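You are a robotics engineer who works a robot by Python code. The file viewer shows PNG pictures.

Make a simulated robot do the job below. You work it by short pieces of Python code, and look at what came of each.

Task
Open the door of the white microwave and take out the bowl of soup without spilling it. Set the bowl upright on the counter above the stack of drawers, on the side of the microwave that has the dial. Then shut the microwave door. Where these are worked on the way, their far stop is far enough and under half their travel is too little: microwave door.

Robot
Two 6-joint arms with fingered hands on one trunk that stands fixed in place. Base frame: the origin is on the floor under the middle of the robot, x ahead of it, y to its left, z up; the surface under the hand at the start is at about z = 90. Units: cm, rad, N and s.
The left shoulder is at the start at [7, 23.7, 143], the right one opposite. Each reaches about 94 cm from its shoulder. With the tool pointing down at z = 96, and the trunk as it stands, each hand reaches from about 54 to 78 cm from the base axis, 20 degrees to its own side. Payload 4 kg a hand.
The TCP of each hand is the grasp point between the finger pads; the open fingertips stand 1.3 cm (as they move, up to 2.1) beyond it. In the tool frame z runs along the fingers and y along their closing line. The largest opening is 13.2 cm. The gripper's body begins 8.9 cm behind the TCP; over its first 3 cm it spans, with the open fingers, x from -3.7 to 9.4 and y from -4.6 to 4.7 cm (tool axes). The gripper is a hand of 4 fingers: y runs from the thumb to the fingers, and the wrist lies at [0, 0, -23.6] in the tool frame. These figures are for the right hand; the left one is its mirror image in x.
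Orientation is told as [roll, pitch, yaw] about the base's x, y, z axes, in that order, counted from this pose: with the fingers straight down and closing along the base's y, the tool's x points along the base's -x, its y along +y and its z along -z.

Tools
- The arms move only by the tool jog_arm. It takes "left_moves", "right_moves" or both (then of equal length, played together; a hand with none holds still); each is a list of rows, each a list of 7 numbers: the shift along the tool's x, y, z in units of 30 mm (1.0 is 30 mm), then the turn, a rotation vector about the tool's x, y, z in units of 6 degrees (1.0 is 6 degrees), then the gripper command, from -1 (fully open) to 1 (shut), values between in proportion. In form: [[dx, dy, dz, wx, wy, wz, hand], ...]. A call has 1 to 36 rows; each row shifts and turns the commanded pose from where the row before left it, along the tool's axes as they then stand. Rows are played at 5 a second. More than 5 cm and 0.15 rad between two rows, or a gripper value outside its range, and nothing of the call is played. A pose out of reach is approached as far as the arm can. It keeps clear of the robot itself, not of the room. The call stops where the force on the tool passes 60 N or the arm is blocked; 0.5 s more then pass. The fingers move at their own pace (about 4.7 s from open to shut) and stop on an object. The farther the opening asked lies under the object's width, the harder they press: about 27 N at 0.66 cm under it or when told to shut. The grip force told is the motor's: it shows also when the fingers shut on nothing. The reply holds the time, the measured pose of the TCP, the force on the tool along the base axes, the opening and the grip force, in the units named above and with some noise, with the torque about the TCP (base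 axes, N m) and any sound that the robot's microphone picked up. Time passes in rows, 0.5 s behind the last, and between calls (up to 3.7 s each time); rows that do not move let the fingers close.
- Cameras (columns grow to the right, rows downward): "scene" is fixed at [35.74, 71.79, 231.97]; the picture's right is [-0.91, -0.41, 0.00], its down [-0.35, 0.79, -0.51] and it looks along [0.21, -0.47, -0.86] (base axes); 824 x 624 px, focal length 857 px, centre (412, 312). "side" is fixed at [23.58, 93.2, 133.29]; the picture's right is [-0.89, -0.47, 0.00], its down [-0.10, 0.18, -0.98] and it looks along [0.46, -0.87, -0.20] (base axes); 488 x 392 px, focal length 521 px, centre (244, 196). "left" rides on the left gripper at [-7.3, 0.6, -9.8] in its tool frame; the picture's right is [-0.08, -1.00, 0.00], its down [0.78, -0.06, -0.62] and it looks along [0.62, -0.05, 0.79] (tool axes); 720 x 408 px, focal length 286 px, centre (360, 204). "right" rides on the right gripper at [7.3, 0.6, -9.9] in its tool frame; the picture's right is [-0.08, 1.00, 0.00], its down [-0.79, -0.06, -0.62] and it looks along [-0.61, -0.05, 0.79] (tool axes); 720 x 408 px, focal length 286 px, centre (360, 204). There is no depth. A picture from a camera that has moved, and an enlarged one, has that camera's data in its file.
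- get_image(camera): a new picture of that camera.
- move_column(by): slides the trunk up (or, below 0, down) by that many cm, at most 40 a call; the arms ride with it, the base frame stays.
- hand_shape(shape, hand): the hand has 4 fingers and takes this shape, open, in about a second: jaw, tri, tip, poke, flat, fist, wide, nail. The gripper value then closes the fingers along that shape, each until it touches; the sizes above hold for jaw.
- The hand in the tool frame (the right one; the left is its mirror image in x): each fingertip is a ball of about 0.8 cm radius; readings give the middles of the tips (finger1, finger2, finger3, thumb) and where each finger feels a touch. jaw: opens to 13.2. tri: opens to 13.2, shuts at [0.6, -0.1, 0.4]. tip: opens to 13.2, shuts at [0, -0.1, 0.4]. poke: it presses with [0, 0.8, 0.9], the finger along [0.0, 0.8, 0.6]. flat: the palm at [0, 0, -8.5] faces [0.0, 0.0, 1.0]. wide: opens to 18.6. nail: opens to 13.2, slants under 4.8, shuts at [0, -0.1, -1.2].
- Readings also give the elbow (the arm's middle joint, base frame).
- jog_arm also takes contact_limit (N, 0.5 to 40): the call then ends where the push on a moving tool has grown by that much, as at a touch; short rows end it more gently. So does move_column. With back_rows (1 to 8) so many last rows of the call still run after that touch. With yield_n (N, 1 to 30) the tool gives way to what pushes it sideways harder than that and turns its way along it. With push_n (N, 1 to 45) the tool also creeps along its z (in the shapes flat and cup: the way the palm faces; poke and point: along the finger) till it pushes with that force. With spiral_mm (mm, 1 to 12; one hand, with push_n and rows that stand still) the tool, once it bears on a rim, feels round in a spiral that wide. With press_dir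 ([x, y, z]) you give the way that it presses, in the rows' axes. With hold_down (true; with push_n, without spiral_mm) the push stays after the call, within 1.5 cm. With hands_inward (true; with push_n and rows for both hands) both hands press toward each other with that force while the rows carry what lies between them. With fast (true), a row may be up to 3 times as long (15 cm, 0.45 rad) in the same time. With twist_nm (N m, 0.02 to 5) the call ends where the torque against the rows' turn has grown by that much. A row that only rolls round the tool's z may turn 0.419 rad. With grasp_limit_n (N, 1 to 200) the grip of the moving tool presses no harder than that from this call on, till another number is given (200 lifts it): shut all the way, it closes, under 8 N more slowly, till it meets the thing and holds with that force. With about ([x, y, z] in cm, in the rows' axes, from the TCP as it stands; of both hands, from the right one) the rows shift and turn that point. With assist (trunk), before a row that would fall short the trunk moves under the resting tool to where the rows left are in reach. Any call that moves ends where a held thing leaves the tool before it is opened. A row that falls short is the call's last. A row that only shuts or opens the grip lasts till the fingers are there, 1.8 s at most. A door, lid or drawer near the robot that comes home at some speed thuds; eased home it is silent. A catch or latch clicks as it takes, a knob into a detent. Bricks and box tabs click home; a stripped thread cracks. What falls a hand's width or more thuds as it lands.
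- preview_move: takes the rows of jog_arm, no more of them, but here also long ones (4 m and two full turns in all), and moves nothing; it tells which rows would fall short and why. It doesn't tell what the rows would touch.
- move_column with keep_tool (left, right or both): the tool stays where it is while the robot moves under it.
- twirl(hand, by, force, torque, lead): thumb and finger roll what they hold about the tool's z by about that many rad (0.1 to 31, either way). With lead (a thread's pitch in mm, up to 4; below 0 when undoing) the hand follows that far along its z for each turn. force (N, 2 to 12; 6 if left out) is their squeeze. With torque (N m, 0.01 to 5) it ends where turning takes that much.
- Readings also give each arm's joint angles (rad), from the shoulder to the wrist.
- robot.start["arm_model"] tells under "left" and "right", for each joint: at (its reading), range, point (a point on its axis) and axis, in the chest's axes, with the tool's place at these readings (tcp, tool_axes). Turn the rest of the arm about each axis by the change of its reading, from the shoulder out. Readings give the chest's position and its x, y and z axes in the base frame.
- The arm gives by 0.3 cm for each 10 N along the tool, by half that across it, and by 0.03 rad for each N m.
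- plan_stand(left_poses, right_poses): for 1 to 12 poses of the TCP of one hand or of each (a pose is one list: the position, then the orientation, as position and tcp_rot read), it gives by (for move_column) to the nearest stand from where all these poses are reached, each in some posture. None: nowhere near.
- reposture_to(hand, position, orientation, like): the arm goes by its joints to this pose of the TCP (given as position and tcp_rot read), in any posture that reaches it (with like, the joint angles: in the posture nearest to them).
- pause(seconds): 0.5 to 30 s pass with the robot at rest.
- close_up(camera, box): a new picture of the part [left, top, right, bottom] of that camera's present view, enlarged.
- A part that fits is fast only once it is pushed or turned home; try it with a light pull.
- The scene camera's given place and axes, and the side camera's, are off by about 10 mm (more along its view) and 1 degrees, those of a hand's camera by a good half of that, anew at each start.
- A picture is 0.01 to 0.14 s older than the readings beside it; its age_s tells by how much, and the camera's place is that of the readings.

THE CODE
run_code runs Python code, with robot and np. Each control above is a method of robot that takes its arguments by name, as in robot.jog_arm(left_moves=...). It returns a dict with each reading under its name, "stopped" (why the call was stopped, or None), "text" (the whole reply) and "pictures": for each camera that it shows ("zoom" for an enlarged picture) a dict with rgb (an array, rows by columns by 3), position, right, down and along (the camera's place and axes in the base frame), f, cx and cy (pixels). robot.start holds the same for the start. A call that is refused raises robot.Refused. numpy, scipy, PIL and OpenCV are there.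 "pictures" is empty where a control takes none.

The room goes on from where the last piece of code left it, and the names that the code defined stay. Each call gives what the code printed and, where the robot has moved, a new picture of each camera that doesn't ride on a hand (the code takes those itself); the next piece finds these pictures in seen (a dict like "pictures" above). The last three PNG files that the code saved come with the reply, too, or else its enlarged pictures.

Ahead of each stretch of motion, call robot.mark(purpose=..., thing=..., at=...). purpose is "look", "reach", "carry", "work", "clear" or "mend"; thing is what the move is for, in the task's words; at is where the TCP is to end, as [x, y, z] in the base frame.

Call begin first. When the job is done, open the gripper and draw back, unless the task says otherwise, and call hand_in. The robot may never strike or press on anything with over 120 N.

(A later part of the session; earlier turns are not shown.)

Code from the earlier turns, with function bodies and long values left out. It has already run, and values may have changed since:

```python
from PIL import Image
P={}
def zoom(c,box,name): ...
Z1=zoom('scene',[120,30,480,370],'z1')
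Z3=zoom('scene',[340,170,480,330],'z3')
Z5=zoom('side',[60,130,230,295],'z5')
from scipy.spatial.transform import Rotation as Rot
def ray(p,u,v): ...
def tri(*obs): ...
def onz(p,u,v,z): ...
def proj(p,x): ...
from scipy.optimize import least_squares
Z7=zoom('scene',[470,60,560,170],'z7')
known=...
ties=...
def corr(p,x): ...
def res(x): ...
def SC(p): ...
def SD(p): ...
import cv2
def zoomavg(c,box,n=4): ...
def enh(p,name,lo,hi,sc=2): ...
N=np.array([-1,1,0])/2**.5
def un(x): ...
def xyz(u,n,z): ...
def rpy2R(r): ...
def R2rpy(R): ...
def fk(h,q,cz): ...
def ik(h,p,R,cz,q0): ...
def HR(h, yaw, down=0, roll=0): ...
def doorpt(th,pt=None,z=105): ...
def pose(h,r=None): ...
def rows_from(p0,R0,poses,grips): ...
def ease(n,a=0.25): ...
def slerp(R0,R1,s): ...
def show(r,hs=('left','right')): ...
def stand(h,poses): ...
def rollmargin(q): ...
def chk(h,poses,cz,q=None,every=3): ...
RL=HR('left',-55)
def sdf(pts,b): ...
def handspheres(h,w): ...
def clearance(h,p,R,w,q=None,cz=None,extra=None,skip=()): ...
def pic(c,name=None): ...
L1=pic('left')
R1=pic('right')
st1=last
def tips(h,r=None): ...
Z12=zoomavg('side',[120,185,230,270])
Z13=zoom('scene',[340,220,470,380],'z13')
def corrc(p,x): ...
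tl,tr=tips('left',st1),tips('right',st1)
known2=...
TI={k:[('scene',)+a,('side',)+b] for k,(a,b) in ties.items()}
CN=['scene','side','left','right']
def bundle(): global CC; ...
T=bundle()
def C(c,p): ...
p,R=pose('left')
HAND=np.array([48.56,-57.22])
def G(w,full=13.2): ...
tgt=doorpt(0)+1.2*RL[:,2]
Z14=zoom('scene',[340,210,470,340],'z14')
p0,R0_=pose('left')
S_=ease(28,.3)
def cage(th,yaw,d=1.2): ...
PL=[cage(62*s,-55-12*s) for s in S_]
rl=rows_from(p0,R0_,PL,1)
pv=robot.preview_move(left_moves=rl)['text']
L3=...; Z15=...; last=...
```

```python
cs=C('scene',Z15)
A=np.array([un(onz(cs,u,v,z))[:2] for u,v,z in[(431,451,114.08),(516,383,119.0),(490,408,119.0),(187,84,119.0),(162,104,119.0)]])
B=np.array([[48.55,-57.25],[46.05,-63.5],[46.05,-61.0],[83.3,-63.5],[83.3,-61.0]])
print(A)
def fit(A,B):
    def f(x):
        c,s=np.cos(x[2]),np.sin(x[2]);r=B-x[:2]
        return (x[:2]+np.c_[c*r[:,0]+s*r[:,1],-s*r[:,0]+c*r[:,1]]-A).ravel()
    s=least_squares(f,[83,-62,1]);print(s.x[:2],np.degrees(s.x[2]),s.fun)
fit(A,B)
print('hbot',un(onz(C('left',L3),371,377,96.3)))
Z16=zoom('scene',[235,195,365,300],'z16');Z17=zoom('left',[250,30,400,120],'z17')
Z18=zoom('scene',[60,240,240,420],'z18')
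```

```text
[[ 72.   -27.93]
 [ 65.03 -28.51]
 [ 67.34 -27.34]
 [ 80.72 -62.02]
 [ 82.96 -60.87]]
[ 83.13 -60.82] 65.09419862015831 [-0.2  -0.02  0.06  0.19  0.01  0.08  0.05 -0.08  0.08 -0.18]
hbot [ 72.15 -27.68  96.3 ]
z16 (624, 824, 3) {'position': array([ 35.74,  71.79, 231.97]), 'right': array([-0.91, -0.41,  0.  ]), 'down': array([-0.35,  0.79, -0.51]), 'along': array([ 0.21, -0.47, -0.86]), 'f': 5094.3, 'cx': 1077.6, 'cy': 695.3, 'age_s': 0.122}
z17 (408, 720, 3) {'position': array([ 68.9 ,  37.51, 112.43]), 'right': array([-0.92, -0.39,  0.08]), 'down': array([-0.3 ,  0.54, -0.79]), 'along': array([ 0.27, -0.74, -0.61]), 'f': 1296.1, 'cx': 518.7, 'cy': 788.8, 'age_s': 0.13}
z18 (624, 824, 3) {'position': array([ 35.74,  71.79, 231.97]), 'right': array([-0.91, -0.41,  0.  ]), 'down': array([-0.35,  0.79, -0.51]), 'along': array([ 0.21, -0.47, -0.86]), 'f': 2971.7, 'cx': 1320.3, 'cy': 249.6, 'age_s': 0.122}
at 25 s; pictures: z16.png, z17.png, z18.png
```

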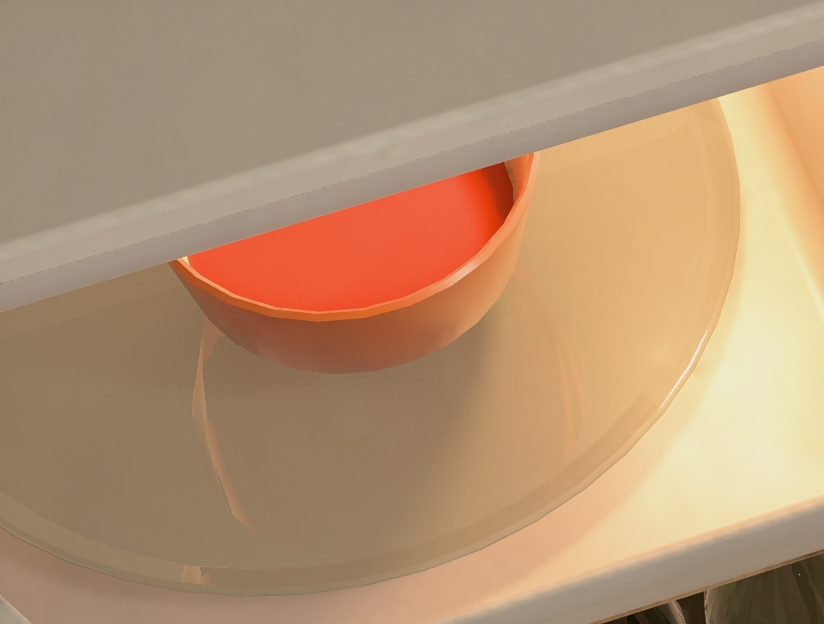

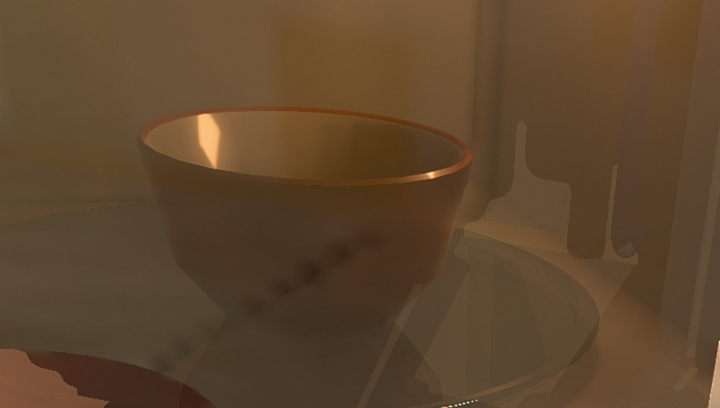

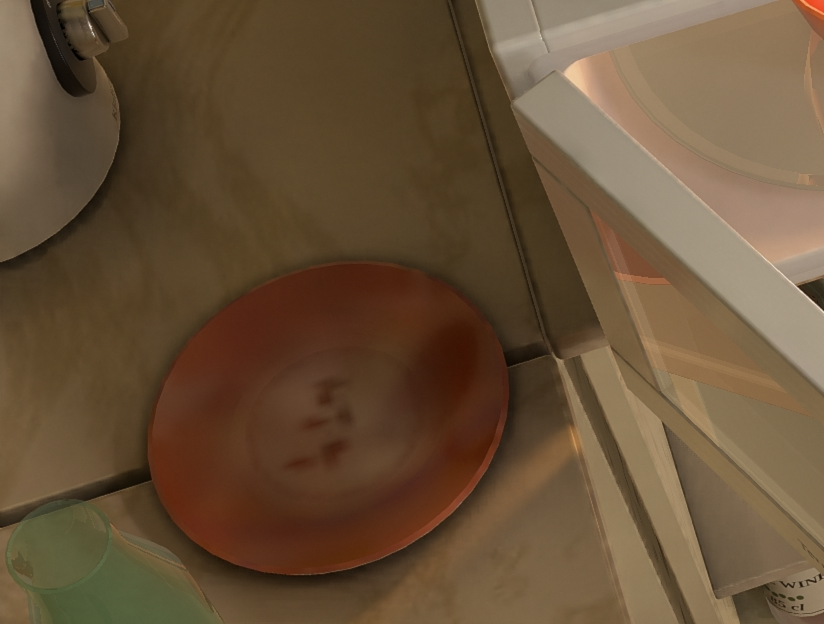

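```python
HINGE=np.array([83.15,-60.85])
def fitcircle(obs,x0,fix=None):
    a=np.linspace(0,2*np.pi,1441)
    def f(x):
        if fix is not None:x=np.r_[fix,x]
        pts=np.c_[x[0]+x[3]*np.cos(a),x[1]+x[3]*np.sin(a),np.full_like(a,x[2])];r=[]
        for p,uvs in obs:
            d=pts-p['position'];z=d@p['along'];uv=np.c_[p['cx']+p['f']*(d@p['right'])/z,p['cy']+p['f']*(d@p['down'])/z].astype(np.float32)
            for q in uvs:r.append(cv2.pointPolygonTest(uv,(float(q[0]),float(q[1])),True)*z.mean()/p['f'])
        return np.array(r)
    s=least_squares(f,x0,diff_step=1e-4);print(s.x,s.fun);return s.x
RIMOBS=[(C('scene',Z16),[(169,262),(203,292),(262,315),(326,321),(385,313),(440,291),(484,260),(518,220),(535,178)]),
(C('left',Z17),[(138,138),(160,119),(220,108),(280,106),(350,110),(420,124),(460,141),(473,158),(440,177),(380,184),(300,184),(220,175),(160,156)]),
(C('side',Z12),np.array([(177,295),(210,265),(649,275),(610,248),(400,340),(290,335)])/2)]
BW=fitcircle(RIMOBS,[97.6,-9.2,102.6,6.5]);print(un(BW[:3]))
TT=fitcircle([(C('scene',Z16),[(720,99),(740,200),(720,320),(665,410),(540,520),(380,585),(260,596),(120,580),(0,530)]),
(C('left',Z17),[(599,320),(570,272),(480,235),(100,205),(570,362)]),(C('side',Z12),np.array([(873,475),(800,402),(650,368),(190,368),(70,384),(800,556)])/2)],[101,-11,95.5,15]);print(un(TT[:3]))
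KN=fitcircle([(C('scene',Z16),[(340,374),(270,361),(410,364),(480,322)]),(C('left',Z17),[(175,263),(441,275)]),(C('side',Z12),np.array([(225,455),(612,437)])/2)],[98,5.4],BW[:2])
FT=fitcircle([(C('side',Z12),np.array([(298,524),(340,542),(420,550),(500,538),(547,513)])/2),(C('left',Z17),[(226,316)])],[96,3.5],BW[:2])
def onn(p,u,v,n):
    o,d=ray(p,u,v);return un(o+d*(n-o@N)/(d@N))
print('cavity',onn(cs,592,117,-63.7),onn(cs,330,203,-63.7),onn(cs,195,80,-63.7),onn(cs,430,8,-63.7),onn(cs,592,20,-63.7))
```

```text
[ 98.59 -10.55 102.35   6.54] [-0.03 -0.08 -0.03  0.01  0.01  0.04  0.06  0.05  0.08  0.11 -0.04 -0.1  -0.12 -0.15 -0.08 -0.01 -0.1  -0.1  -0.06 -0.06 -0.05  0.07 -0.    0.08
  0.01  0.1  -0.09 -0.05]
[ 62.26 -77.17 102.35]
[101.86 -11.68  95.8   15.05] [ 0.02  0.06 -0.02  0.05 -0.   -0.06  0.05  0.02  0.01 -0.03 -0.16 -0.03 -0.12  0.02  0.07  0.04  0.12  0.06 -0.06 -0.19]
[ 63.77 -80.28  95.8 ]
[97.91  5.51] [ 0.05  0.03  0.01  0.01  0.01 -0.09 -0.04  0.01]
[95.56  3.53] [ 0.01  0.05 -0.04 -0.01  0.01 -0.01]
cavity [ 47.26 -63.7   94.23] [ 72.73 -63.7   93.77] [ 80.13 -63.7  117.02] [ 60.59 -63.7  117.2 ] [ 46.81 -63.7  109.03]
at 25 s; pictures: none, as the robot has not moved
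```

```python
p,R=np.array([75.37,-7.25,104.97]),RL
for nm,u,v,z in[('pip',254,328,108.3),('dip',281,256,108.2),('tpip',462,328,106.2),('tdip',391,281,106.1),('base',293,447,107.3),('tbase',460,440,105)]:
    print(nm,R.T@(onz(C('scene',Z14),u,v,z)-p))
p,R=pose('right',st1);cr=C('right',R1)
def ontool(cam,u,v,x,p,R):
    o,d=ray(cam,u,v);o=R.T@(o-p);d=R.T@d;return o+d*(x-o[0])/d[0]
for nm,u,v,x in[('pip',628,185,3.3),('dip',586,122,3.2),('tpip',130,276,1.2),('tdip',149,208,1.1)]:print(nm,ontool(cr,u,v,x,p,R))
Z19=zoom('scene',[490,170,780,330],'z19');Z20=zoom('side',[320,150,488,280],'z20')
```

```text
pip [-3.33  3.83 -4.01]
dip [-3.23  2.32 -0.98]
tpip [-1.23 -3.87 -4.08]
tdip [-1.13 -1.69 -1.43]
base [-2.33  3.24 -8.7 ]
tbase [-0.03 -3.01 -8.13]
pip [ 3.3   5.78 -4.93]
dip [ 3.2   6.94 -1.78]
tpip [ 1.2  -5.6  -4.77]
tdip [ 1.1  -7.01 -1.67]
z19 (624, 824, 3) {'position': array([ 35.74,  71.79, 231.97]), 'right': array([-0.91, -0.41,  0.  ]), 'down': array([-0.35,  0.79, -0.51]), 'along': array([ 0.21, -0.47, -0.86]), 'f': 2435.7, 'cx': -221.6, 'cy': 488.2, 'age_s': 0.122}
z20 (392, 488, 3) {'position': array([ 23.58,  93.2 , 133.29]), 'right': array([-0.89, -0.47,  0.  ]), 'down': array([-0.1 ,  0.18, -0.98]), 'along': array([ 0.46, -0.87, -0.2 ]), 'f': 1512.8, 'cx': -220.8, 'cy': 140.8, 'age_s': 0.104}
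at 25 s; pictures: z19.png, z20.png
```

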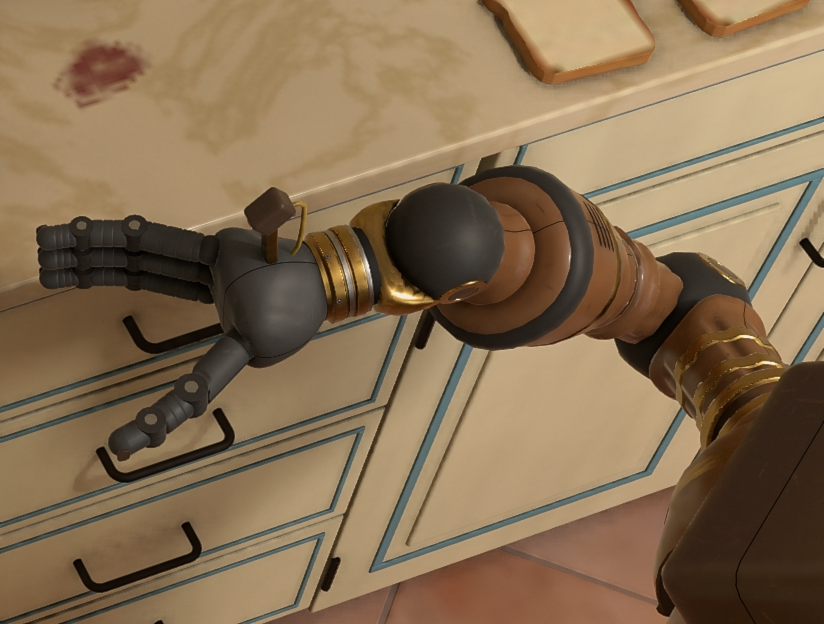

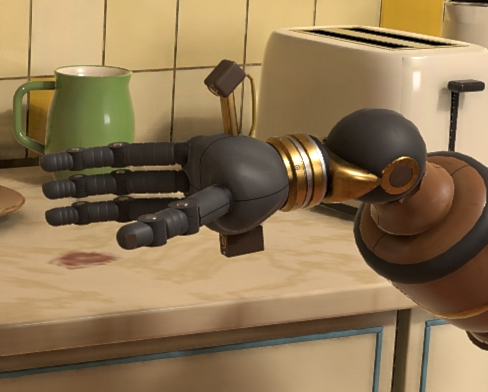

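```python
def toolcam(cam,p,R,mirror=False):
    q=dict(cam);M=np.diag([-1 if mirror else 1,1,1])@R.T
    q['position']=M@(cam['position']-p)
    for k in('right','down','along'):q[k]=M@cam[k]
    return q
Z21=zoom('side',[375,190,435,245],'z21')
p,R=pose('right');c21=toolcam(C('side',Z21),p,R);c20=toolcam(C('side',Z20),p,R)
ps,Rs=pose('right',robot.start);c7=toolcam(C('scene',Z7),ps,Rs)
ps,Rs=pose('left',robot.start);c5=toolcam(C('side',Z5),ps,Rs,True)
def ony(c,u,v,y):
    o,d=ray(c,u,v);return o+d*(y-o[1])/d[1]
for y in(-1.2,0,1.2):
    print(y,[ony(c20,u,v,y) for u,v in[(227,257),(263,250)]],[ony(c7,275,58,y)],[ony(c5,u,v,y) for u,v in[(411,31),(411,78)]])
def overlay(cam,pts,rad,name):
    im=cam['rgb'].copy()
    for w,r in zip(pts,rad):
        uv=proj(cam,w);z=(w-cam['position'])@cam['along']
        if z>0:cv2.circle(im,(int(round(uv[0])),int(round(uv[1]))),max(1,int(round(r*cam['f']/z))),(0,255,0),1)
    Image.fromarray(im).save(name+'.png')
q=last['right_joint angles'];a_,b_,J=fk('right',q,104.53);print(a_,p)
W=J[5];ax=(J[4]-W);ax/=np.linalg.norm(ax)
overlay(C('scene',Z19),[W,W+ax*5,W+ax*11.5,W+ax*16,W+ax*21,J[3]],[3.9,3.6,6.8,6,4.8,5.3],'o1')
_,_,J=fk('left',robot.start['left_joint angles'],142.94);W=J[5];ax=np.array([-.9133,0,-.4072]);up=np.array([-.4072,0,.9133])
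cs0=C('side',P['side'])
for u,v in[(190,71),(211,69),(232,60),(204,128),(278,86),(251,145),(303,110),(288,152),(196,111)]:
    w=ony(cs0,u,v,23.68)-W;print(round(w@ax,1),round(w@up,1))
```

```text
z21 (392, 488, 3) {'position': array([ 23.58,  93.2 , 133.29]), 'right': array([-0.89, -0.47,  0.  ]), 'down': array([-0.1 ,  0.18, -0.98]), 'along': array([ 0.46, -0.87, -0.2 ]), 'f': 3711.8, 'cx': -903.5, 'cy': 42.8, 'age_s': 0.104}
-1.2 [array([ -5.37,  -1.2 , -10.08]), array([ -5.4 ,  -1.2 , -13.11])] [array([-6.24, -1.2 , -8.62])] [array([ -5.09,  -1.2 , -13.43]), array([ -5.03,  -1.2 , -10.33])]
0 [array([ -5.83,   0.  , -10.66]), array([ -5.86,   0.  , -13.72])] [array([-5.87,  0.  , -9.77])] [array([ -5.8 ,   0.  , -13.56]), array([ -5.73,   0.  , -10.52])]
1.2 [array([ -6.29,   1.2 , -11.23]), array([ -6.32,   1.2 , -14.33])] [array([ -5.49,   1.2 , -10.93])] [array([ -6.5,   1.2, -13.7]), array([ -6.44,   1.2 , -10.71])]
[ 54.01 -18.76 104.07] [ 54.14 -18.65 104.04]
1.0 1.2
4.4 2.9
7.1 5.4
6.6 -5.7
15.4 5.0
14.9 -4.5
20.2 3.5
20.6 -2.8
4.3 -3.9
at 25 s; pictures: z21.png, o1.png
```

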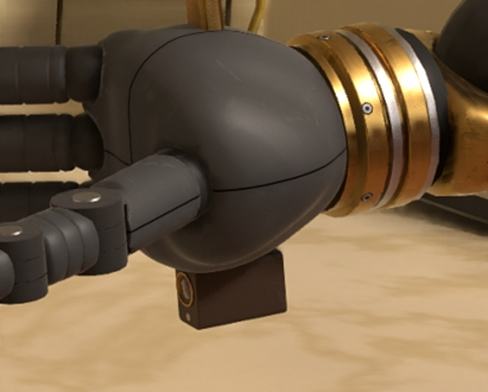

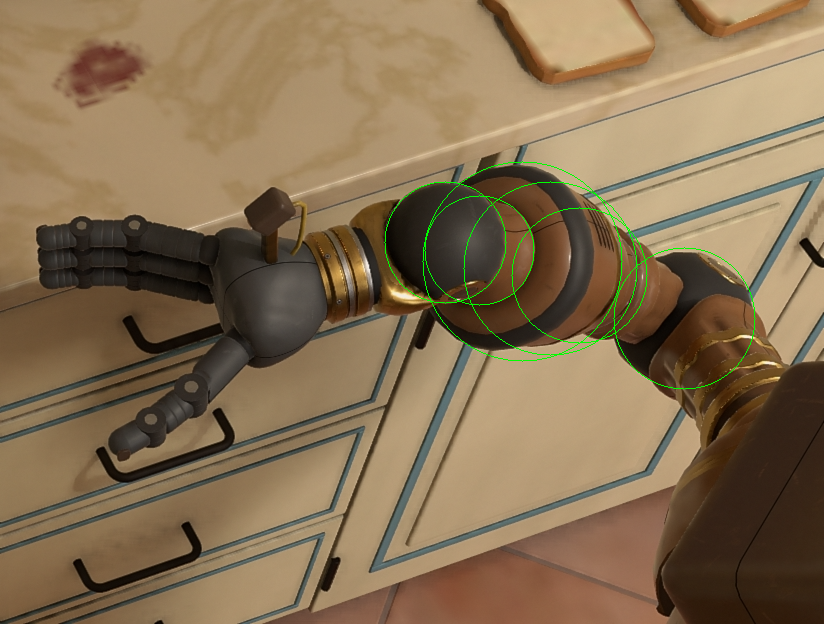

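```python
from scipy.optimize import minimize
from scipy.interpolate import CubicSpline,PchipInterpolator
FW=np.array([0,5.28,9,13.2,18.6])
FG=np.array([[[3.1,-8.7],[3.83,-4],[2.32,-1],[.8,.5]],[[3.1,-8.7],[5.4,-4.55],[4.7,-1.2],[3.5,.5]],[[3.1,-8.7],[5.95,-4.95],[6,-1.5],[5.3,.5]],[[3.1,-8.7],[5.8,-4.9],[6.94,-1.78],[7.4,.5]],[[3.1,-8.7],[6.9,-5.7],[9,-3.1],[10.1,-1.3]]])
TG=np.array([[[-3,-8.5],[-3.87,-4.08],[-1.69,-1.43],[-.9,.3]],[[-3,-8.5],[-5.62,-4.74],[-4.22,-1.58],[-3.58,.4]],[[-3,-8.5],[-6.1,-5],[-5.8,-1.65],[-5.45,.4]],[[-3,-8.5],[-5.6,-4.77],[-7,-1.67],[-7.55,.4]],[[-3,-8.5],[-6.9,-5.7],[-9.1,-3.1],[-10.3,-1.4]]])
fFG=PchipInterpolator(FW,FG);fTG=PchipInterpolator(FW,TG)
tt=np.linspace(0,3,10);RAD=np.interp(tt,[0,1,2,3],[1.15,1.2,1.0,.87])
def chain(g):return np.c_[np.interp(tt,range(4),g[:,0]),np.interp(tt,range(4),g[:,1])]
BAR=np.array([2.5,6.38])
def doorclear(a,b,psi,w):
    yz=np.r_[chain(fFG(np.clip(w,0,18.6))),chain(fTG(np.clip(w,0,18.6)))];c,s=np.cos(np.radians(psi)),np.sin(np.radians(psi))
    P2=np.c_[a+yz[:,1]*c-yz[:,0]*s,b+yz[:,1]*s+yz[:,0]*c];r=np.r_[RAD,RAD]
    d=np.abs(P2-[18.65,1.3])-[18.65,1.3];dd=np.linalg.norm(np.maximum(d,0),axis=1)+np.minimum(d.max(1),0)-r
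    return dd,np.linalg.norm(P2-BAR,axis=1)-r-.55
def doorpose(th,a,b,psi):return doorpt(th,[46.05+a,-63.6+b]),HR('left',45-th+psi)
def todoor(th,p):
    r=un(p)[:2]-HINGE;c,s=np.cos(np.radians(th)),np.sin(np.radians(th));return HINGE+[c*r[0]-s*r[1],s*r[0]+c*r[1]]-[46.05,-63.6]
p0,R0_=pose('left');TH=65.2
x0=np.r_[todoor(TH,p0),-67-45+TH,0];print(x0,[d.min() for d in doorclear(*x0)])
def straddle(psi,w,at,bt=-.9):
    c,s=np.cos(np.radians(psi)),np.sin(np.radians(psi));y,z=fTG(w)[3]
    return np.array([at-z*c+y*s,bt-z*s-y*c,psi,w])
x1=straddle(-24,9.3,2.2,-1.6);print(x1,[d.min() for d in doorclear(*x1)])
M=14;sc=np.array([1,1,.25,.8])
def full(v):return np.r_[[x0],v.reshape(-1,4),[x1]]
def f(v):
    X=full(v);r=[(np.diff(X,2,axis=0)*sc).ravel()*2,(np.diff(X,axis=0)*sc).ravel()*.5]
    Xm=np.r_[X[1:-1],(X[1:]+X[:-1])/2]
    for x in Xm:
        dd,db=doorclear(*x);r+=[8*np.maximum(0,.7-dd),8*np.maximum(0,.6-db)]
    return np.concatenate(r)
key=np.array([x0,[1.8,7.6,-47,3.5],[.3,7.3,-42,7.5],[-1,4.2,-32,9.3],x1]);init=PchipInterpolator(np.linspace(0,1,5),key)(np.linspace(0,1,M+1))[1:-1]
s=least_squares(f,init.ravel());XA=full(s.x)
for x in XA:print(x,[round(d.min(),2) for d in doorclear(*x)])
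```

```text
[  4.93   4.47 -46.8    0.  ] [np.float64(0.16573402536017745), np.float64(0.4702090964670407)]
[  4.11   3.68 -24.     9.3 ] [np.float64(-0.007199717864243782), np.float64(2.607790742567972)]
[  4.93   4.47 -46.8    0.  ] [np.float64(0.17), np.float64(0.47)]
[  3.21   5.68 -43.87   1.62] [np.float64(0.73), np.float64(0.66)]
[  1.97   6.43 -41.33   3.08] [np.float64(0.86), np.float64(0.66)]
[  1.05   6.73 -39.06   4.33] [np.float64(0.72), np.float64(1.12)]
[  0.45   6.66 -36.92   5.44] [np.float64(0.82), np.float64(1.46)]
[  0.12   6.27 -34.87   6.43] [np.float64(1.06), np.float64(1.54)]
[  0.01   5.68 -32.92   7.31] [np.float64(1.28), np.float64(1.39)]
[  0.08   4.96 -31.07   8.08] [np.float64(1.28), np.float64(1.11)]
[  0.31   4.21 -29.35   8.73] [np.float64(1.18), np.float64(0.81)]
[  0.65   3.49 -27.78   9.27] [np.float64(1.42), np.float64(0.61)]
[  1.11   2.88 -26.39   9.67] [np.float64(1.84), np.float64(0.6)]
[  1.68   2.48 -25.25   9.91] [np.float64(2.1), np.float64(0.69)]
[  2.36   2.4  -24.41   9.96] [np.float64(1.94), np.float64(0.97)]
[  3.17   2.74 -23.96   9.78] [np.float64(1.26), np.float64(1.5)]
[  4.11   3.68 -24.     9.3 ] [np.float64(-0.01), np.float64(2.61)]
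at 25 s; pictures: none, as the robot has not moved
```

```python
from scipy.optimize import brentq
x1=np.array([2.6,2.6,-22,9.8]);M=12
key=np.array([x0,[1.8,7.6,-47,3.5],[.3,7.3,-42,7.5],[-.3,4.2,-32,9.3],x1]);init=PchipInterpolator(np.linspace(0,1,5),key)(np.linspace(0,1,M+1))[1:-1]
s=least_squares(f,init.ravel());XA=full(s.x)
for x in XA:print(x,[float(round(d.min(),2)) for d in doorclear(*x)])
fpsi=PchipInterpolator([65,80,90,100,110,115],[-22,-6,6,21,39,50]);fa=PchipInterpolator([65,90,100,115],[2.6,3.2,3.4,3.4])
def push(th,w=9.8):
    psi,a=float(fpsi(th)),float(fa(th))
    b=brentq(lambda b:doorclear(a,b,psi,w)[0][10:].min(),0,5.6 if psi<30 else 4.2);return a,b,psi
q=last['left_joint angles']
for th in(66,75,85,90,95,100,105,110,115):
    a,b,psi=push(th);p,R=doorpose(th,a,b,psi);q,e=ik('left',p,R,104.53,q)
    print(th,np.array([a,b,psi]),[float(round(d.min(),2)) for d in doorclear(a,b,psi,9.8)],un(p),q,round(e,2),clearance('left',p,R,9.8,q,104.53),un(p+R@[0,6.7,.5]))
PL=[doorpose(TH,*x[:3]) for x in XA[1:]];GL=[G(x[3]) for x in XA[1:]]
for s_ in ease(12,.35):
    th=TH+(85-TH)*s_;a,b,psi=push(th);b+=(x1[1]-push(TH)[1])*(1-s_);PL.append(doorpose(th,a,b,psi));GL.append(G(9.8))
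rl=rows_from(p0,R0_,PL,GL);print(np.array(rl));print(robot.preview_move(left_moves=rl)['text'])
Z22=zoom('scene',[0,370,260,624],'z22')
```

```text
[  4.93   4.47 -46.8    0.  ] [0.17, 0.47]
[  3.27   5.64 -43.82   1.54] [0.72, 0.64]
[  2.08   6.39 -41.3    2.91] [0.88, 0.63]
[  1.21   6.75 -39.08   4.11] [0.76, 1.08]
[  0.62   6.78 -37.05   5.16] [0.76, 1.49]
[  0.28   6.55 -35.14   6.11] [0.88, 1.68]
[  0.14   6.12 -33.3    6.95] [1.08, 1.68]
[  0.18   5.56 -31.49   7.7 ] [1.12, 1.53]
[  0.38   4.94 -29.69   8.34] [0.94, 1.33]
[  0.73   4.3  -27.86   8.87] [0.7, 1.15]
[  1.25   3.69 -25.96   9.27] [0.85, 1.11]
[  1.89   3.14 -23.99   9.56] [1.27, 1.16]
[  2.6   2.6 -22.    9.8] [1.68, 1.14]
66 [  2.63   4.38 -21.01] [-0.0, 2.63] [ 70.62 -28.69 105.  ] [ 0.62  0.69  0.    1.71  1.58 -0.91  1.  ] 0.0 (15.2, 'lcounter', 11) [ 77.34 -28.84 105.  ]
75 [  2.86   4.6  -11.57] [-0.0, 2.76] [ 76.07 -27.29 105.  ] [ 0.71  0.7   0.    1.51  1.68 -0.97  0.84] 0.0 (12.4, 'lcounter', 11) [ 82.79 -27.39 105.  ]
85 [ 3.09  4.97 -0.25] [-0.0, 3.01] [ 82.4  -26.78 105.  ] [ 0.86  0.67  0.    1.24  1.7  -1.06  0.68] 0.0 (9.9, 'lcounter', 23) [ 89.12 -26.72 105.  ]
90 [3.2  4.91 6.  ] [-0.0, 2.87] [ 85.31 -26.95 105.  ] [ 0.94  0.64  0.    1.09  1.68 -1.09  0.6 ] 0.0 (8.8, 'lcounter', 23) [ 92.02 -26.75 105.  ]
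95 [ 3.33  4.74 13.12] [-0.0, 2.6] [ 88.07 -27.38 105.  ] [ 1.03  0.61  0.    0.96  1.64 -1.09  0.54] 0.0 (8.0, 'lcounter', 23) [ 94.78 -26.93 105.  ]
100 [ 3.4   4.45 21.  ] [-0.0, 2.21] [ 90.67 -27.96 105.  ] [ 1.1   0.59  0.    0.83  1.6  -1.07  0.48] 0.0 (7.7, 'lcounter', 23) [ 97.35 -27.17 105.  ]
105 [ 3.4   4.02 29.54] [-0.0, 1.78] [ 93.1  -28.63 105.  ] [ 1.18  0.56  0.    0.71  1.56 -1.02  0.43] 0.0 (7.7, 'lcounter', 23) [ 99.71 -27.43 105.  ]
110 [ 3.4   3.42 39.  ] [-0.0, 1.49] [ 95.31 -29.41 105.  ] [ 1.23  0.53  0.    0.62  1.51 -0.94  0.39] 0.0 (7.9, 'lcounter', 23) [101.81 -27.7  105.  ]
115 [ 3.4   2.58 50.  ] [-0.0, 1.73] [ 97.24 -30.24 105.  ] [ 1.25  0.5   0.    0.59  1.44 -0.83  0.42] 0.0 (8.2, 'lcounter', 23) [103.53 -27.86 105.  ]
[[ 0.06 -0.14 -0.66 -0.48  0.02 -0.01  0.77]
 [ 0.   -0.09 -0.46 -0.42  0.    0.    0.56]
 [ 0.   -0.1  -0.3  -0.37  0.    0.    0.38]
 [ 0.   -0.12 -0.16 -0.34  0.    0.    0.22]
 [ 0.   -0.13 -0.04 -0.32  0.    0.    0.07]
 [ 0.   -0.14  0.04 -0.31  0.    0.   -0.05]
 [ 0.   -0.15  0.11 -0.3   0.    0.   -0.17]
 [ 0.   -0.14  0.17 -0.3   0.    0.   -0.26]
 [ 0.   -0.13  0.21 -0.31  0.    0.   -0.34]
 [ 0.   -0.1   0.25 -0.32  0.    0.   -0.4 ]
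 [ 0.   -0.07  0.27 -0.33  0.    0.   -0.45]
 [ 0.   -0.07  0.29 -0.33  0.    0.   -0.48]
 [ 0.    0.09 -0.03 -0.03  0.    0.   -0.48]
 [ 0.    0.26 -0.09 -0.    0.    0.   -0.48]
 [ 0.    0.4  -0.12 -0.01  0.    0.   -0.48]
 [ 0.    0.5  -0.13 -0.01  0.    0.   -0.48]
 [ 0.    0.5  -0.11 -0.02  0.    0.   -0.48]
 [ 0.    0.53 -0.09 -0.03  0.    0.   -0.48]
 [ 0.    0.54 -0.07 -0.04  0.    0.   -0.48]
 [ 0.    0.51 -0.04 -0.04  0.    0.   -0.48]
 [ 0.    0.5  -0.01 -0.05  0.    0.   -0.48]
 [ 0.    0.44  0.01 -0.04  0.    0.   -0.48]
 [ 0.    0.29  0.02 -0.03  0.    0.   -0.48]
 [ 0.    0.1   0.01 -0.01  0.    0.   -0.48]]
every row is in reach
left fingertips at the last pose, as now bent (base frame): [[77.7, 39.0, 107.2], [78.2, 39.3, 104.9], [77.7, 39.1, 102.6], [76.9, 38.6, 104.9]]
z22 (624, 824, 3) {'position': array([ 35.74,  71.79, 231.97]), 'right': array([-0.91, -0.41,  0.  ]), 'down': array([-0.35,  0.79, -0.51]), 'along': array([ 0.21, -0.47, -0.86]), 'f': 2105.9, 'cx': 1012.2, 'cy': -142.5, 'age_s': 0.122}
at 25 s; pictures: scene, side, z22.png
```

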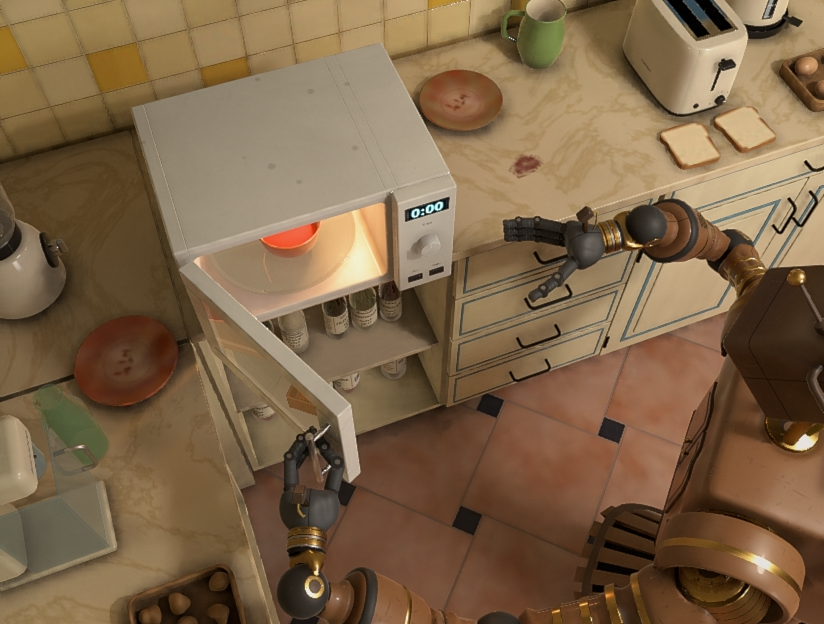

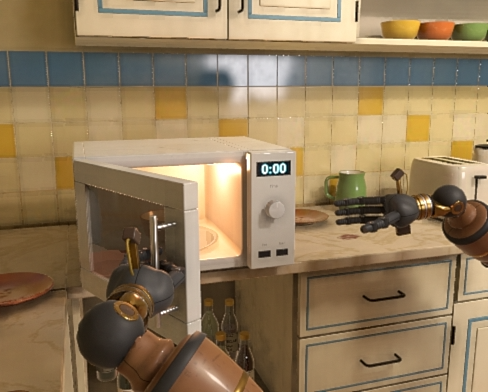

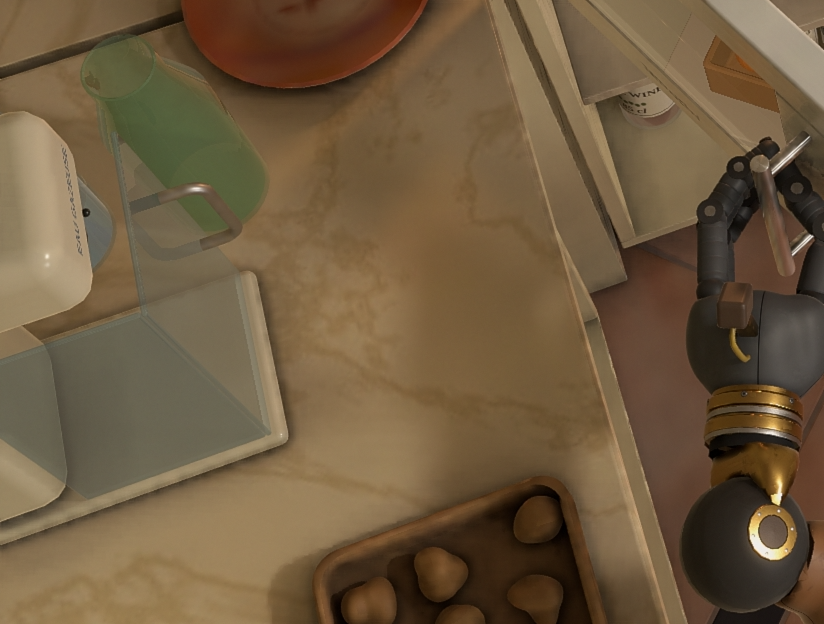

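```python
c22=C('scene',Z22)
print('tank',un(onz(c22,270,435,91.7)),un(onz(c22,240,275,91.7)),[un(onz(c22,145,316,z)) for z in(106,109,112)],[un(onz(c22,240,228,z)) for z in(104,107,110)])
fX=PchipInterpolator(XA[:,3],XA[:,:3])
ws=np.r_[0.1,np.linspace(0,9.8,21)[1:]]
PL=[doorpose(TH,*fX(w)) for w in ws];GL=[G(min(9.8,w+.4)) for w in ws]
for s_ in ease(12,.35):
    th=TH+(85-TH)*s_;a,b,psi=push(th);b+=(x1[1]-push(TH)[1])*(1-s_);PL.append(doorpose(th,a,b,psi));GL.append(G(9.8))
rl=rows_from(*cage(62,-67),PL,GL)
robot.mark(purpose='work',thing='microwave door',at=[float(v) for v in PL[-1][0]])
last=robot.jog_arm(left_moves=rl);show(last,['left']);print(PL[-1][0])
L4=pic('left');Z23=zoom('scene',[80,240,380,560],'z23')
```

```text
tank [108.04 -31.    91.7 ] [107.92 -43.05  91.7 ] [array([110.67, -35.55, 106.  ]), array([109.84, -34.11, 109.  ]), array([109.01, -32.67, 112.  ])] [array([104.53, -40.28, 104.  ]), array([103.86, -38.75, 107.  ]), array([103.19, -37.22, 110.  ])]
t 31.8 stopped None chest [0.08, 0.07, 104.53]
left {'position': [79.24, 39.37, 104.95], 'tcp_rot': [-2.761, -1.564, 2.056], 'force': [0.1, 0.2, -0.3], 'ft_torque': [0.01, 0.0, 0.02], 'grip_width': 9.64, 'gripper_force': 0.1, 'shape': 'jaw', 'fingertips': [[-2.33, 5.77, 0.48], [-0.09, 5.68, 0.49], [2.35, 5.65, 0.57], [-0.04, -5.86, 0.38]], 'joint angles': [0.925, 0.625, 0.0, 1.136, 1.677, -1.084, 0.627], 'elbow': [31.89, 44.46, 89.72]}
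left joints allow a turn about the tool's z of [3.491, -2.269]
[ 77.2   39.33 105.  ]
z23 (624, 824, 3) {'position': array([ 35.74,  71.79, 231.97]), 'right': array([-0.91, -0.41,  0.  ]), 'down': array([-0.35,  0.79, -0.51]), 'along': array([ 0.21, -0.47, -0.86]), 'f': 1671.6, 'cx': 766.9, 'cy': 140.4, 'age_s': 0.116}
at 32 s; pictures: scene, side, left.png, z23.png
```

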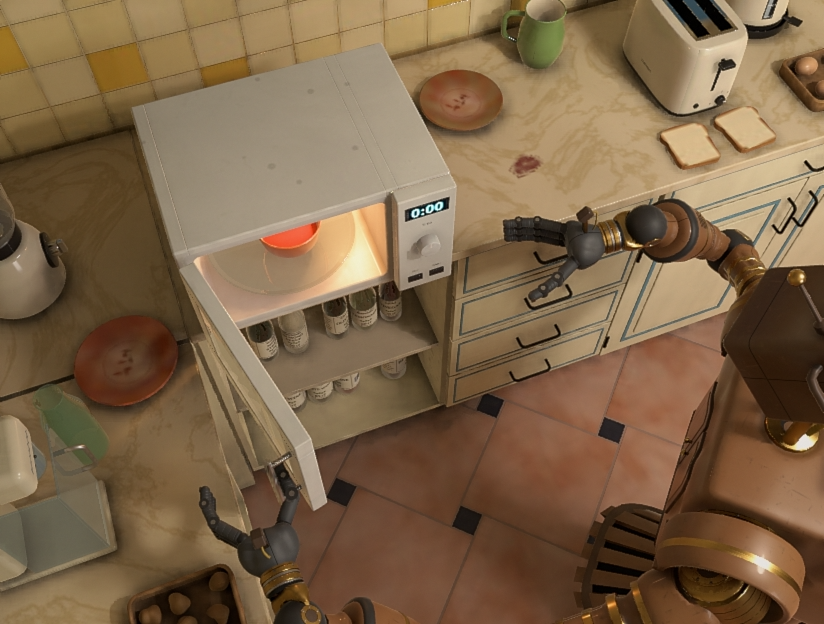

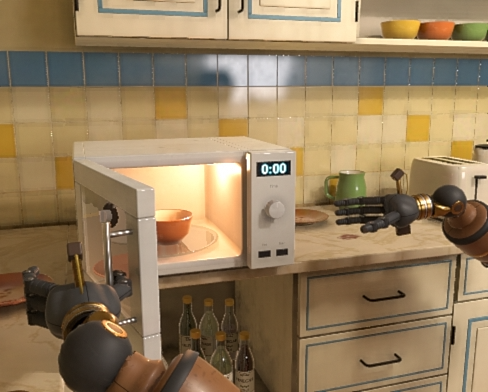

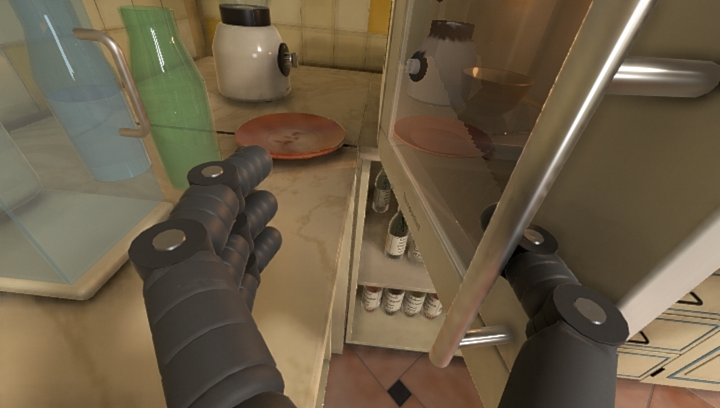

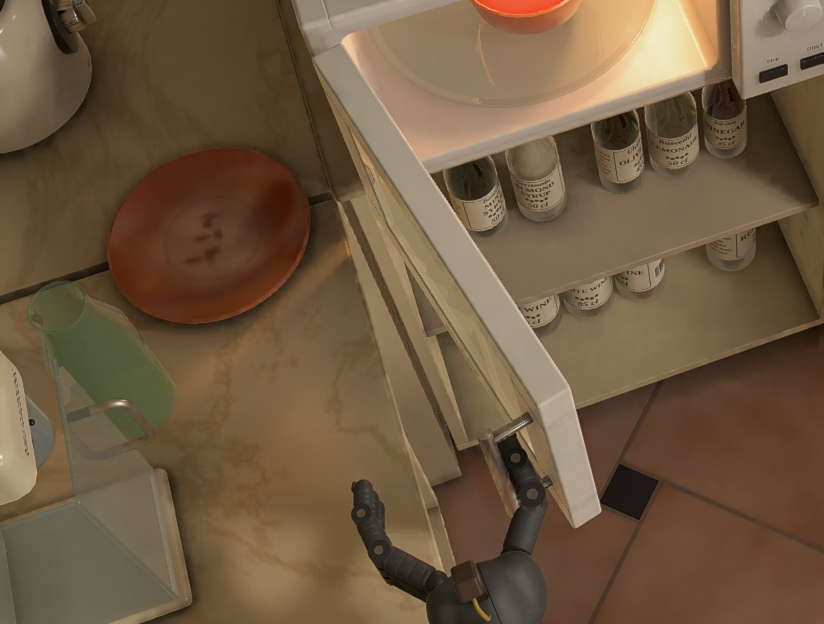

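```python
def doorangle(cam,obs):
    th=[]
    for u,v,z,b in obs:
        a=un(onz(cam,u,v,z))[:2]-HINGE;b=np.array(b)-HINGE
        th.append(np.degrees(np.arctan2(b[1],b[0])-np.arctan2(a[1],a[0]))%360);print(round(th[-1],2),round(np.linalg.norm(a)-np.linalg.norm(b),2))
    return np.mean(th)
TH=doorangle(C('scene',Z23),[(487,439,114.08,HAND),(569,387,119,[46.05,-63.5]),(540,406,119,[46.05,-61])])
p0,R0_=pose('left');yaw=np.degrees(np.arctan2(R0_[1,2],R0_[0,2]))
x0=np.r_[todoor(TH,p0),yaw-45+TH,9.8];print(TH,yaw,x0,[d.min() for d in doorclear(*x0)])
fpsi=PchipInterpolator([TH,90,95,100,104],[x0[2],12,22,33,43]);fw=PchipInterpolator([TH,90,104],[9.8,13.2,13.2])
fd=PchipInterpolator([TH,90,104],[2.6,2.0,.9])
def hook(psi,w,d,gap=0):
    # bar against the thumb's inner side, d cm behind the tip
    c,s=np.cos(np.radians(psi)),np.sin(np.radians(psi));z=.4-d
    ab=lambda y:(BAR[0]-z*c+y*s,BAR[1]-z*s-y*c)
    ch=chain(fTG(w));yc=np.interp(z,ch[:,1],ch[:,0])
    y=brentq(lambda y:doorclear(*ab(y),psi,w)[1][10:].min()-gap,yc,yc+4);return ab(y)
q=last['left_joint angles']
for th in(TH,85,90,95,100,102,104):
    psi,w=float(fpsi(th)),float(fw(th));a,b=hook(psi,w,float(fd(th)));p,R=doorpose(th,a,b,psi);q,e=ik('left',p,R,104.53,q)
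    print(round(th,1),np.array([a,b,psi]),[float(round(d.min(),2)) for d in doorclear(a,b,psi,w)],un(p),q,round(e,2),clearance('left',p,R,w,q,104.53),un(p+R@[0,8.3,.5]),un(p+R@[5.5,0,-12]))
print('tank handle',un(tri((C('left',L4),112,40),(C('scene',Z23),127,404))[0]),un(tri((C('left',L4),143,131),(C('scene',Z23),151,435))[0]))
print('eggs',[un(onz(c22,u,v,93)) for u,v in[(538,518),(440,573),(368,600)]])
```

```text
77.11 0.53
76.68 -0.05
76.7 0.04
76.83308023669034 -40.39306817442375 [ 5.46 10.89 -8.56  9.8 ] [np.float64(1.5503385391504194), np.float64(-0.3600165215247473)]
76.8 [ 5.35 10.54 -8.56] [1.2, 0.0] [ 83.5  -28.16 105.  ] [ 0.92  0.62  0.    1.15  1.67 -1.09  0.64] 0.0 (9.4, 'lcounter', 23) [ 91.82 -27.99 105.  ] [ 82.54 -16.2   99.5 ]
85 [ 4.07 11.51  3.39] [0.85, 0.0] [ 89.   -27.18 105.  ] [ 1.06  0.61  0.    0.9   1.64 -1.1   0.51] 0.0 (7.8, 'lcounter', 23) [ 97.28 -26.47 105.  ] [ 87.25 -15.31  99.5 ]
90 [ 2.95 11.95 12.  ] [1.15, 0.0] [ 92.35 -26.7  105.  ] [ 1.15  0.6   0.    0.74  1.61 -1.08  0.43] 0.0 (7.4, 'lcounter', 23) [100.57 -25.47 105.  ] [ 89.85 -14.96  99.5 ]
95 [ 1.62 11.96 22.  ] [1.2, 0.0] [ 95.42 -26.3  105.  ] [ 1.22  0.59  0.    0.61  1.57 -1.02  0.37] 0.0 (7.4, 'lcounter', 23) [103.5  -24.36 105.  ] [ 91.91 -14.83  99.5 ]
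100 [ 0.14 11.61 33.  ] [0.7, 0.0] [ 98.3  -25.99 105.  ] [ 1.28  0.57  0.    0.51  1.52 -0.92  0.34] 0.0 (7.7, 'lcounter', 23) [106.13 -23.2  105.  ] [ 93.61 -14.94  99.5 ]
102 [-0.46 11.31 37.86] [0.37, 0.0] [ 99.33 -25.89 105.  ] [ 1.29  0.56  0.    0.51  1.5  -0.87  0.35] 0.0 (7.7, 'lcounter', 23) [107.02 -22.72 105.  ] [ 94.09 -15.09  99.5 ]
104 [-1.06 10.93 43.  ] [0.02, 0.0] [100.32 -25.8  105.  ] [ 1.29  0.56  0.    0.51  1.47 -0.81  0.37] 0.0 (7.8, 'lcounter', 23) [107.82 -22.22 105.  ] [ 94.5  -15.31  99.5 ]
tank handle [104.97 -40.99 109.09] [105.44 -41.32 101.68]
eggs [array([ 92.35, -18.74,  93.  ]), array([ 99.13, -17.59,  93.  ]), array([103.82, -17.59,  93.  ])]
at 32 s; pictures: none, as the robot has not moved
```

```python
PL=[];GL=[]
off=x0[:2]-np.array(hook(x0[2],9.8,2.6))
for s_ in ease(26,.12):
    th=TH+(102-TH)*s_;psi,w=float(fpsi(th)),float(fw(th));a,b=np.array(hook(psi,w,float(fd(th))))+off*(1-s_)
    PL.append(doorpose(th,a,b,psi));GL.append(G(w))
rl=rows_from(p0,R0_,PL,GL)
pv=robot.preview_move(left_moves=rl)['text'];print(pv)
if pv.startswith('every'):
    robot.mark(purpose='work',thing='microwave door',at=[float(v) for v in PL[-1][0]])
    last=robot.jog_arm(left_moves=rl,contact_limit=5);show(last,['left']);print(PL[-1][0])
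    L5=pic('left');Z24=zoom('scene',[20,240,340,600],'z24')
```

```text
every row is in reach
left fingertips at the last pose, as now bent (base frame): [[90.7, 57.2, 107.5], [90.7, 57.2, 105.2], [90.7, 57.2, 102.9], [86.8, 46.3, 105.1]]
t 39.0 stopped stopped in row 26 (left hand): the force on the tool changed by as much as was asked; the commanded pose now lies on the row's line, as far along as the tool got chest [0.04, 0.03, 104.53]
left {'position': [88.04, 51.79, 105.1], 'tcp_rot': [1.292, -1.562, -1.64], 'force': [-3.7, -3.0, 0.1], 'ft_torque': [0.04, -0.05, -0.11], 'grip_width': 13.13, 'gripper_force': 0.1, 'shape': 'jaw', 'fingertips': [[-2.33, 7.53, 0.62], [-0.01, 7.38, 0.53], [2.33, 7.41, 0.63], [-0.04, -7.68, 0.26]], 'touch': [None, None, None, [-0.02, -6.45, -1.29]], 'joint angles': [1.272, 0.572, 0.0, 0.538, 1.497, -0.888, 0.36], 'elbow': [36.7, 42.96, 98.48]}
left joints allow a turn about the tool's z of [3.316, -2.618]
stopped in row 26 (left hand) the force on the tool changed by as much as was asked; the commanded pose now lies on the row's line, as far along as the tool got
[ 88.54  51.93 105.  ]
z24 (624, 824, 3) {'position': array([ 35.74,  71.79, 231.97]), 'right': array([-0.91, -0.41,  0.  ]), 'down': array([-0.35,  0.79, -0.51]), 'along': array([ 0.21, -0.47, -0.86]), 'f': 1485.8, 'cx': 714.1, 'cy': 124.8, 'age_s': 0.119}
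at 39 s; pictures: scene, side, left.png, z24.png
```

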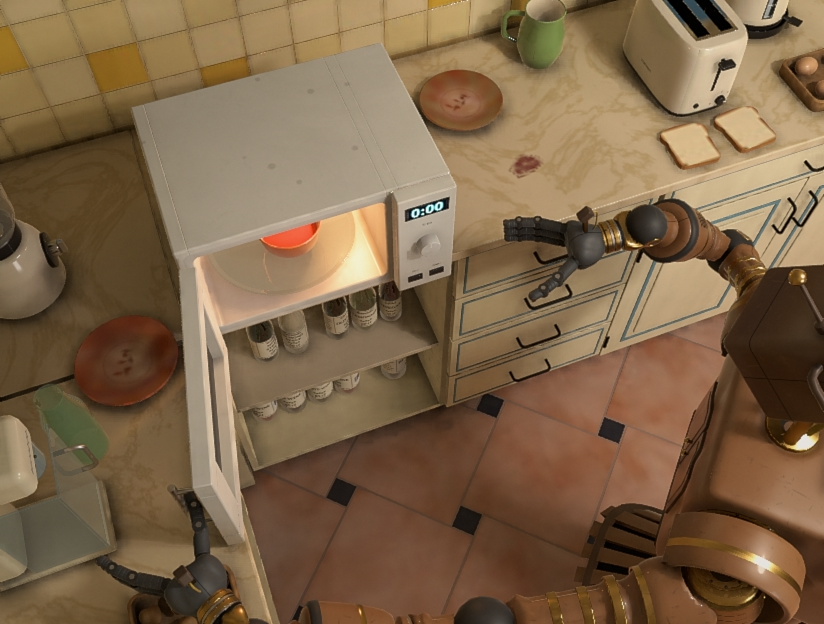

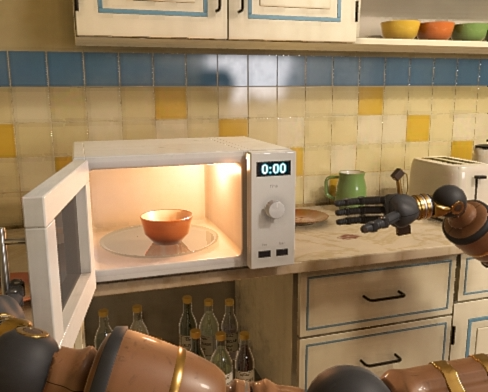

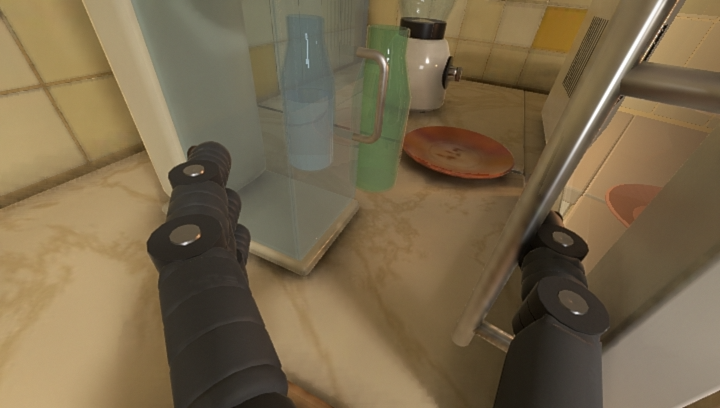

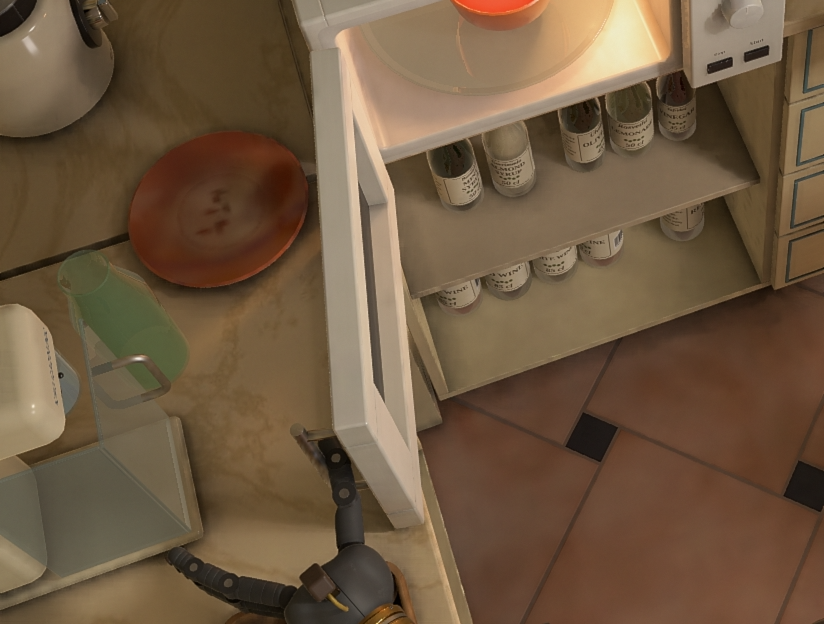

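```python
THMAX=doorangle(C('scene',Z24),[(297,430,114.08,HAND),(367,426,119,[46.05,-63.5]),(334,430,119,[46.05,-61])])
Z25=zoom('side',[125,195,210,260],'z25');Z26=zoom('side',[80,145,300,290],'z26')
enh(Z25,'z25',0,255);enh(Z26,'z26',0,255)
```

```text
100.43 0.05
99.92 0.29
100.07 0.11
z25 (392, 488, 3) {'position': array([ 23.58,  93.2 , 133.29]), 'right': array([-0.89, -0.47,  0.  ]), 'down': array([-0.1 ,  0.18, -0.98]), 'along': array([ 0.46, -0.87, -0.2 ]), 'f': 2990.0, 'cx': 683.2, 'cy': 15.2, 'age_s': 0.102}
z26 (392, 488, 3) {'position': array([ 23.58,  93.2 , 133.29]), 'right': array([-0.89, -0.47,  0.  ]), 'down': array([-0.1 ,  0.18, -0.98]), 'along': array([ 0.46, -0.87, -0.2 ]), 'f': 1155.2, 'cx': 363.8, 'cy': 148.3, 'age_s': 0.102}
at 39 s; pictures: z25.png, z26.png
```

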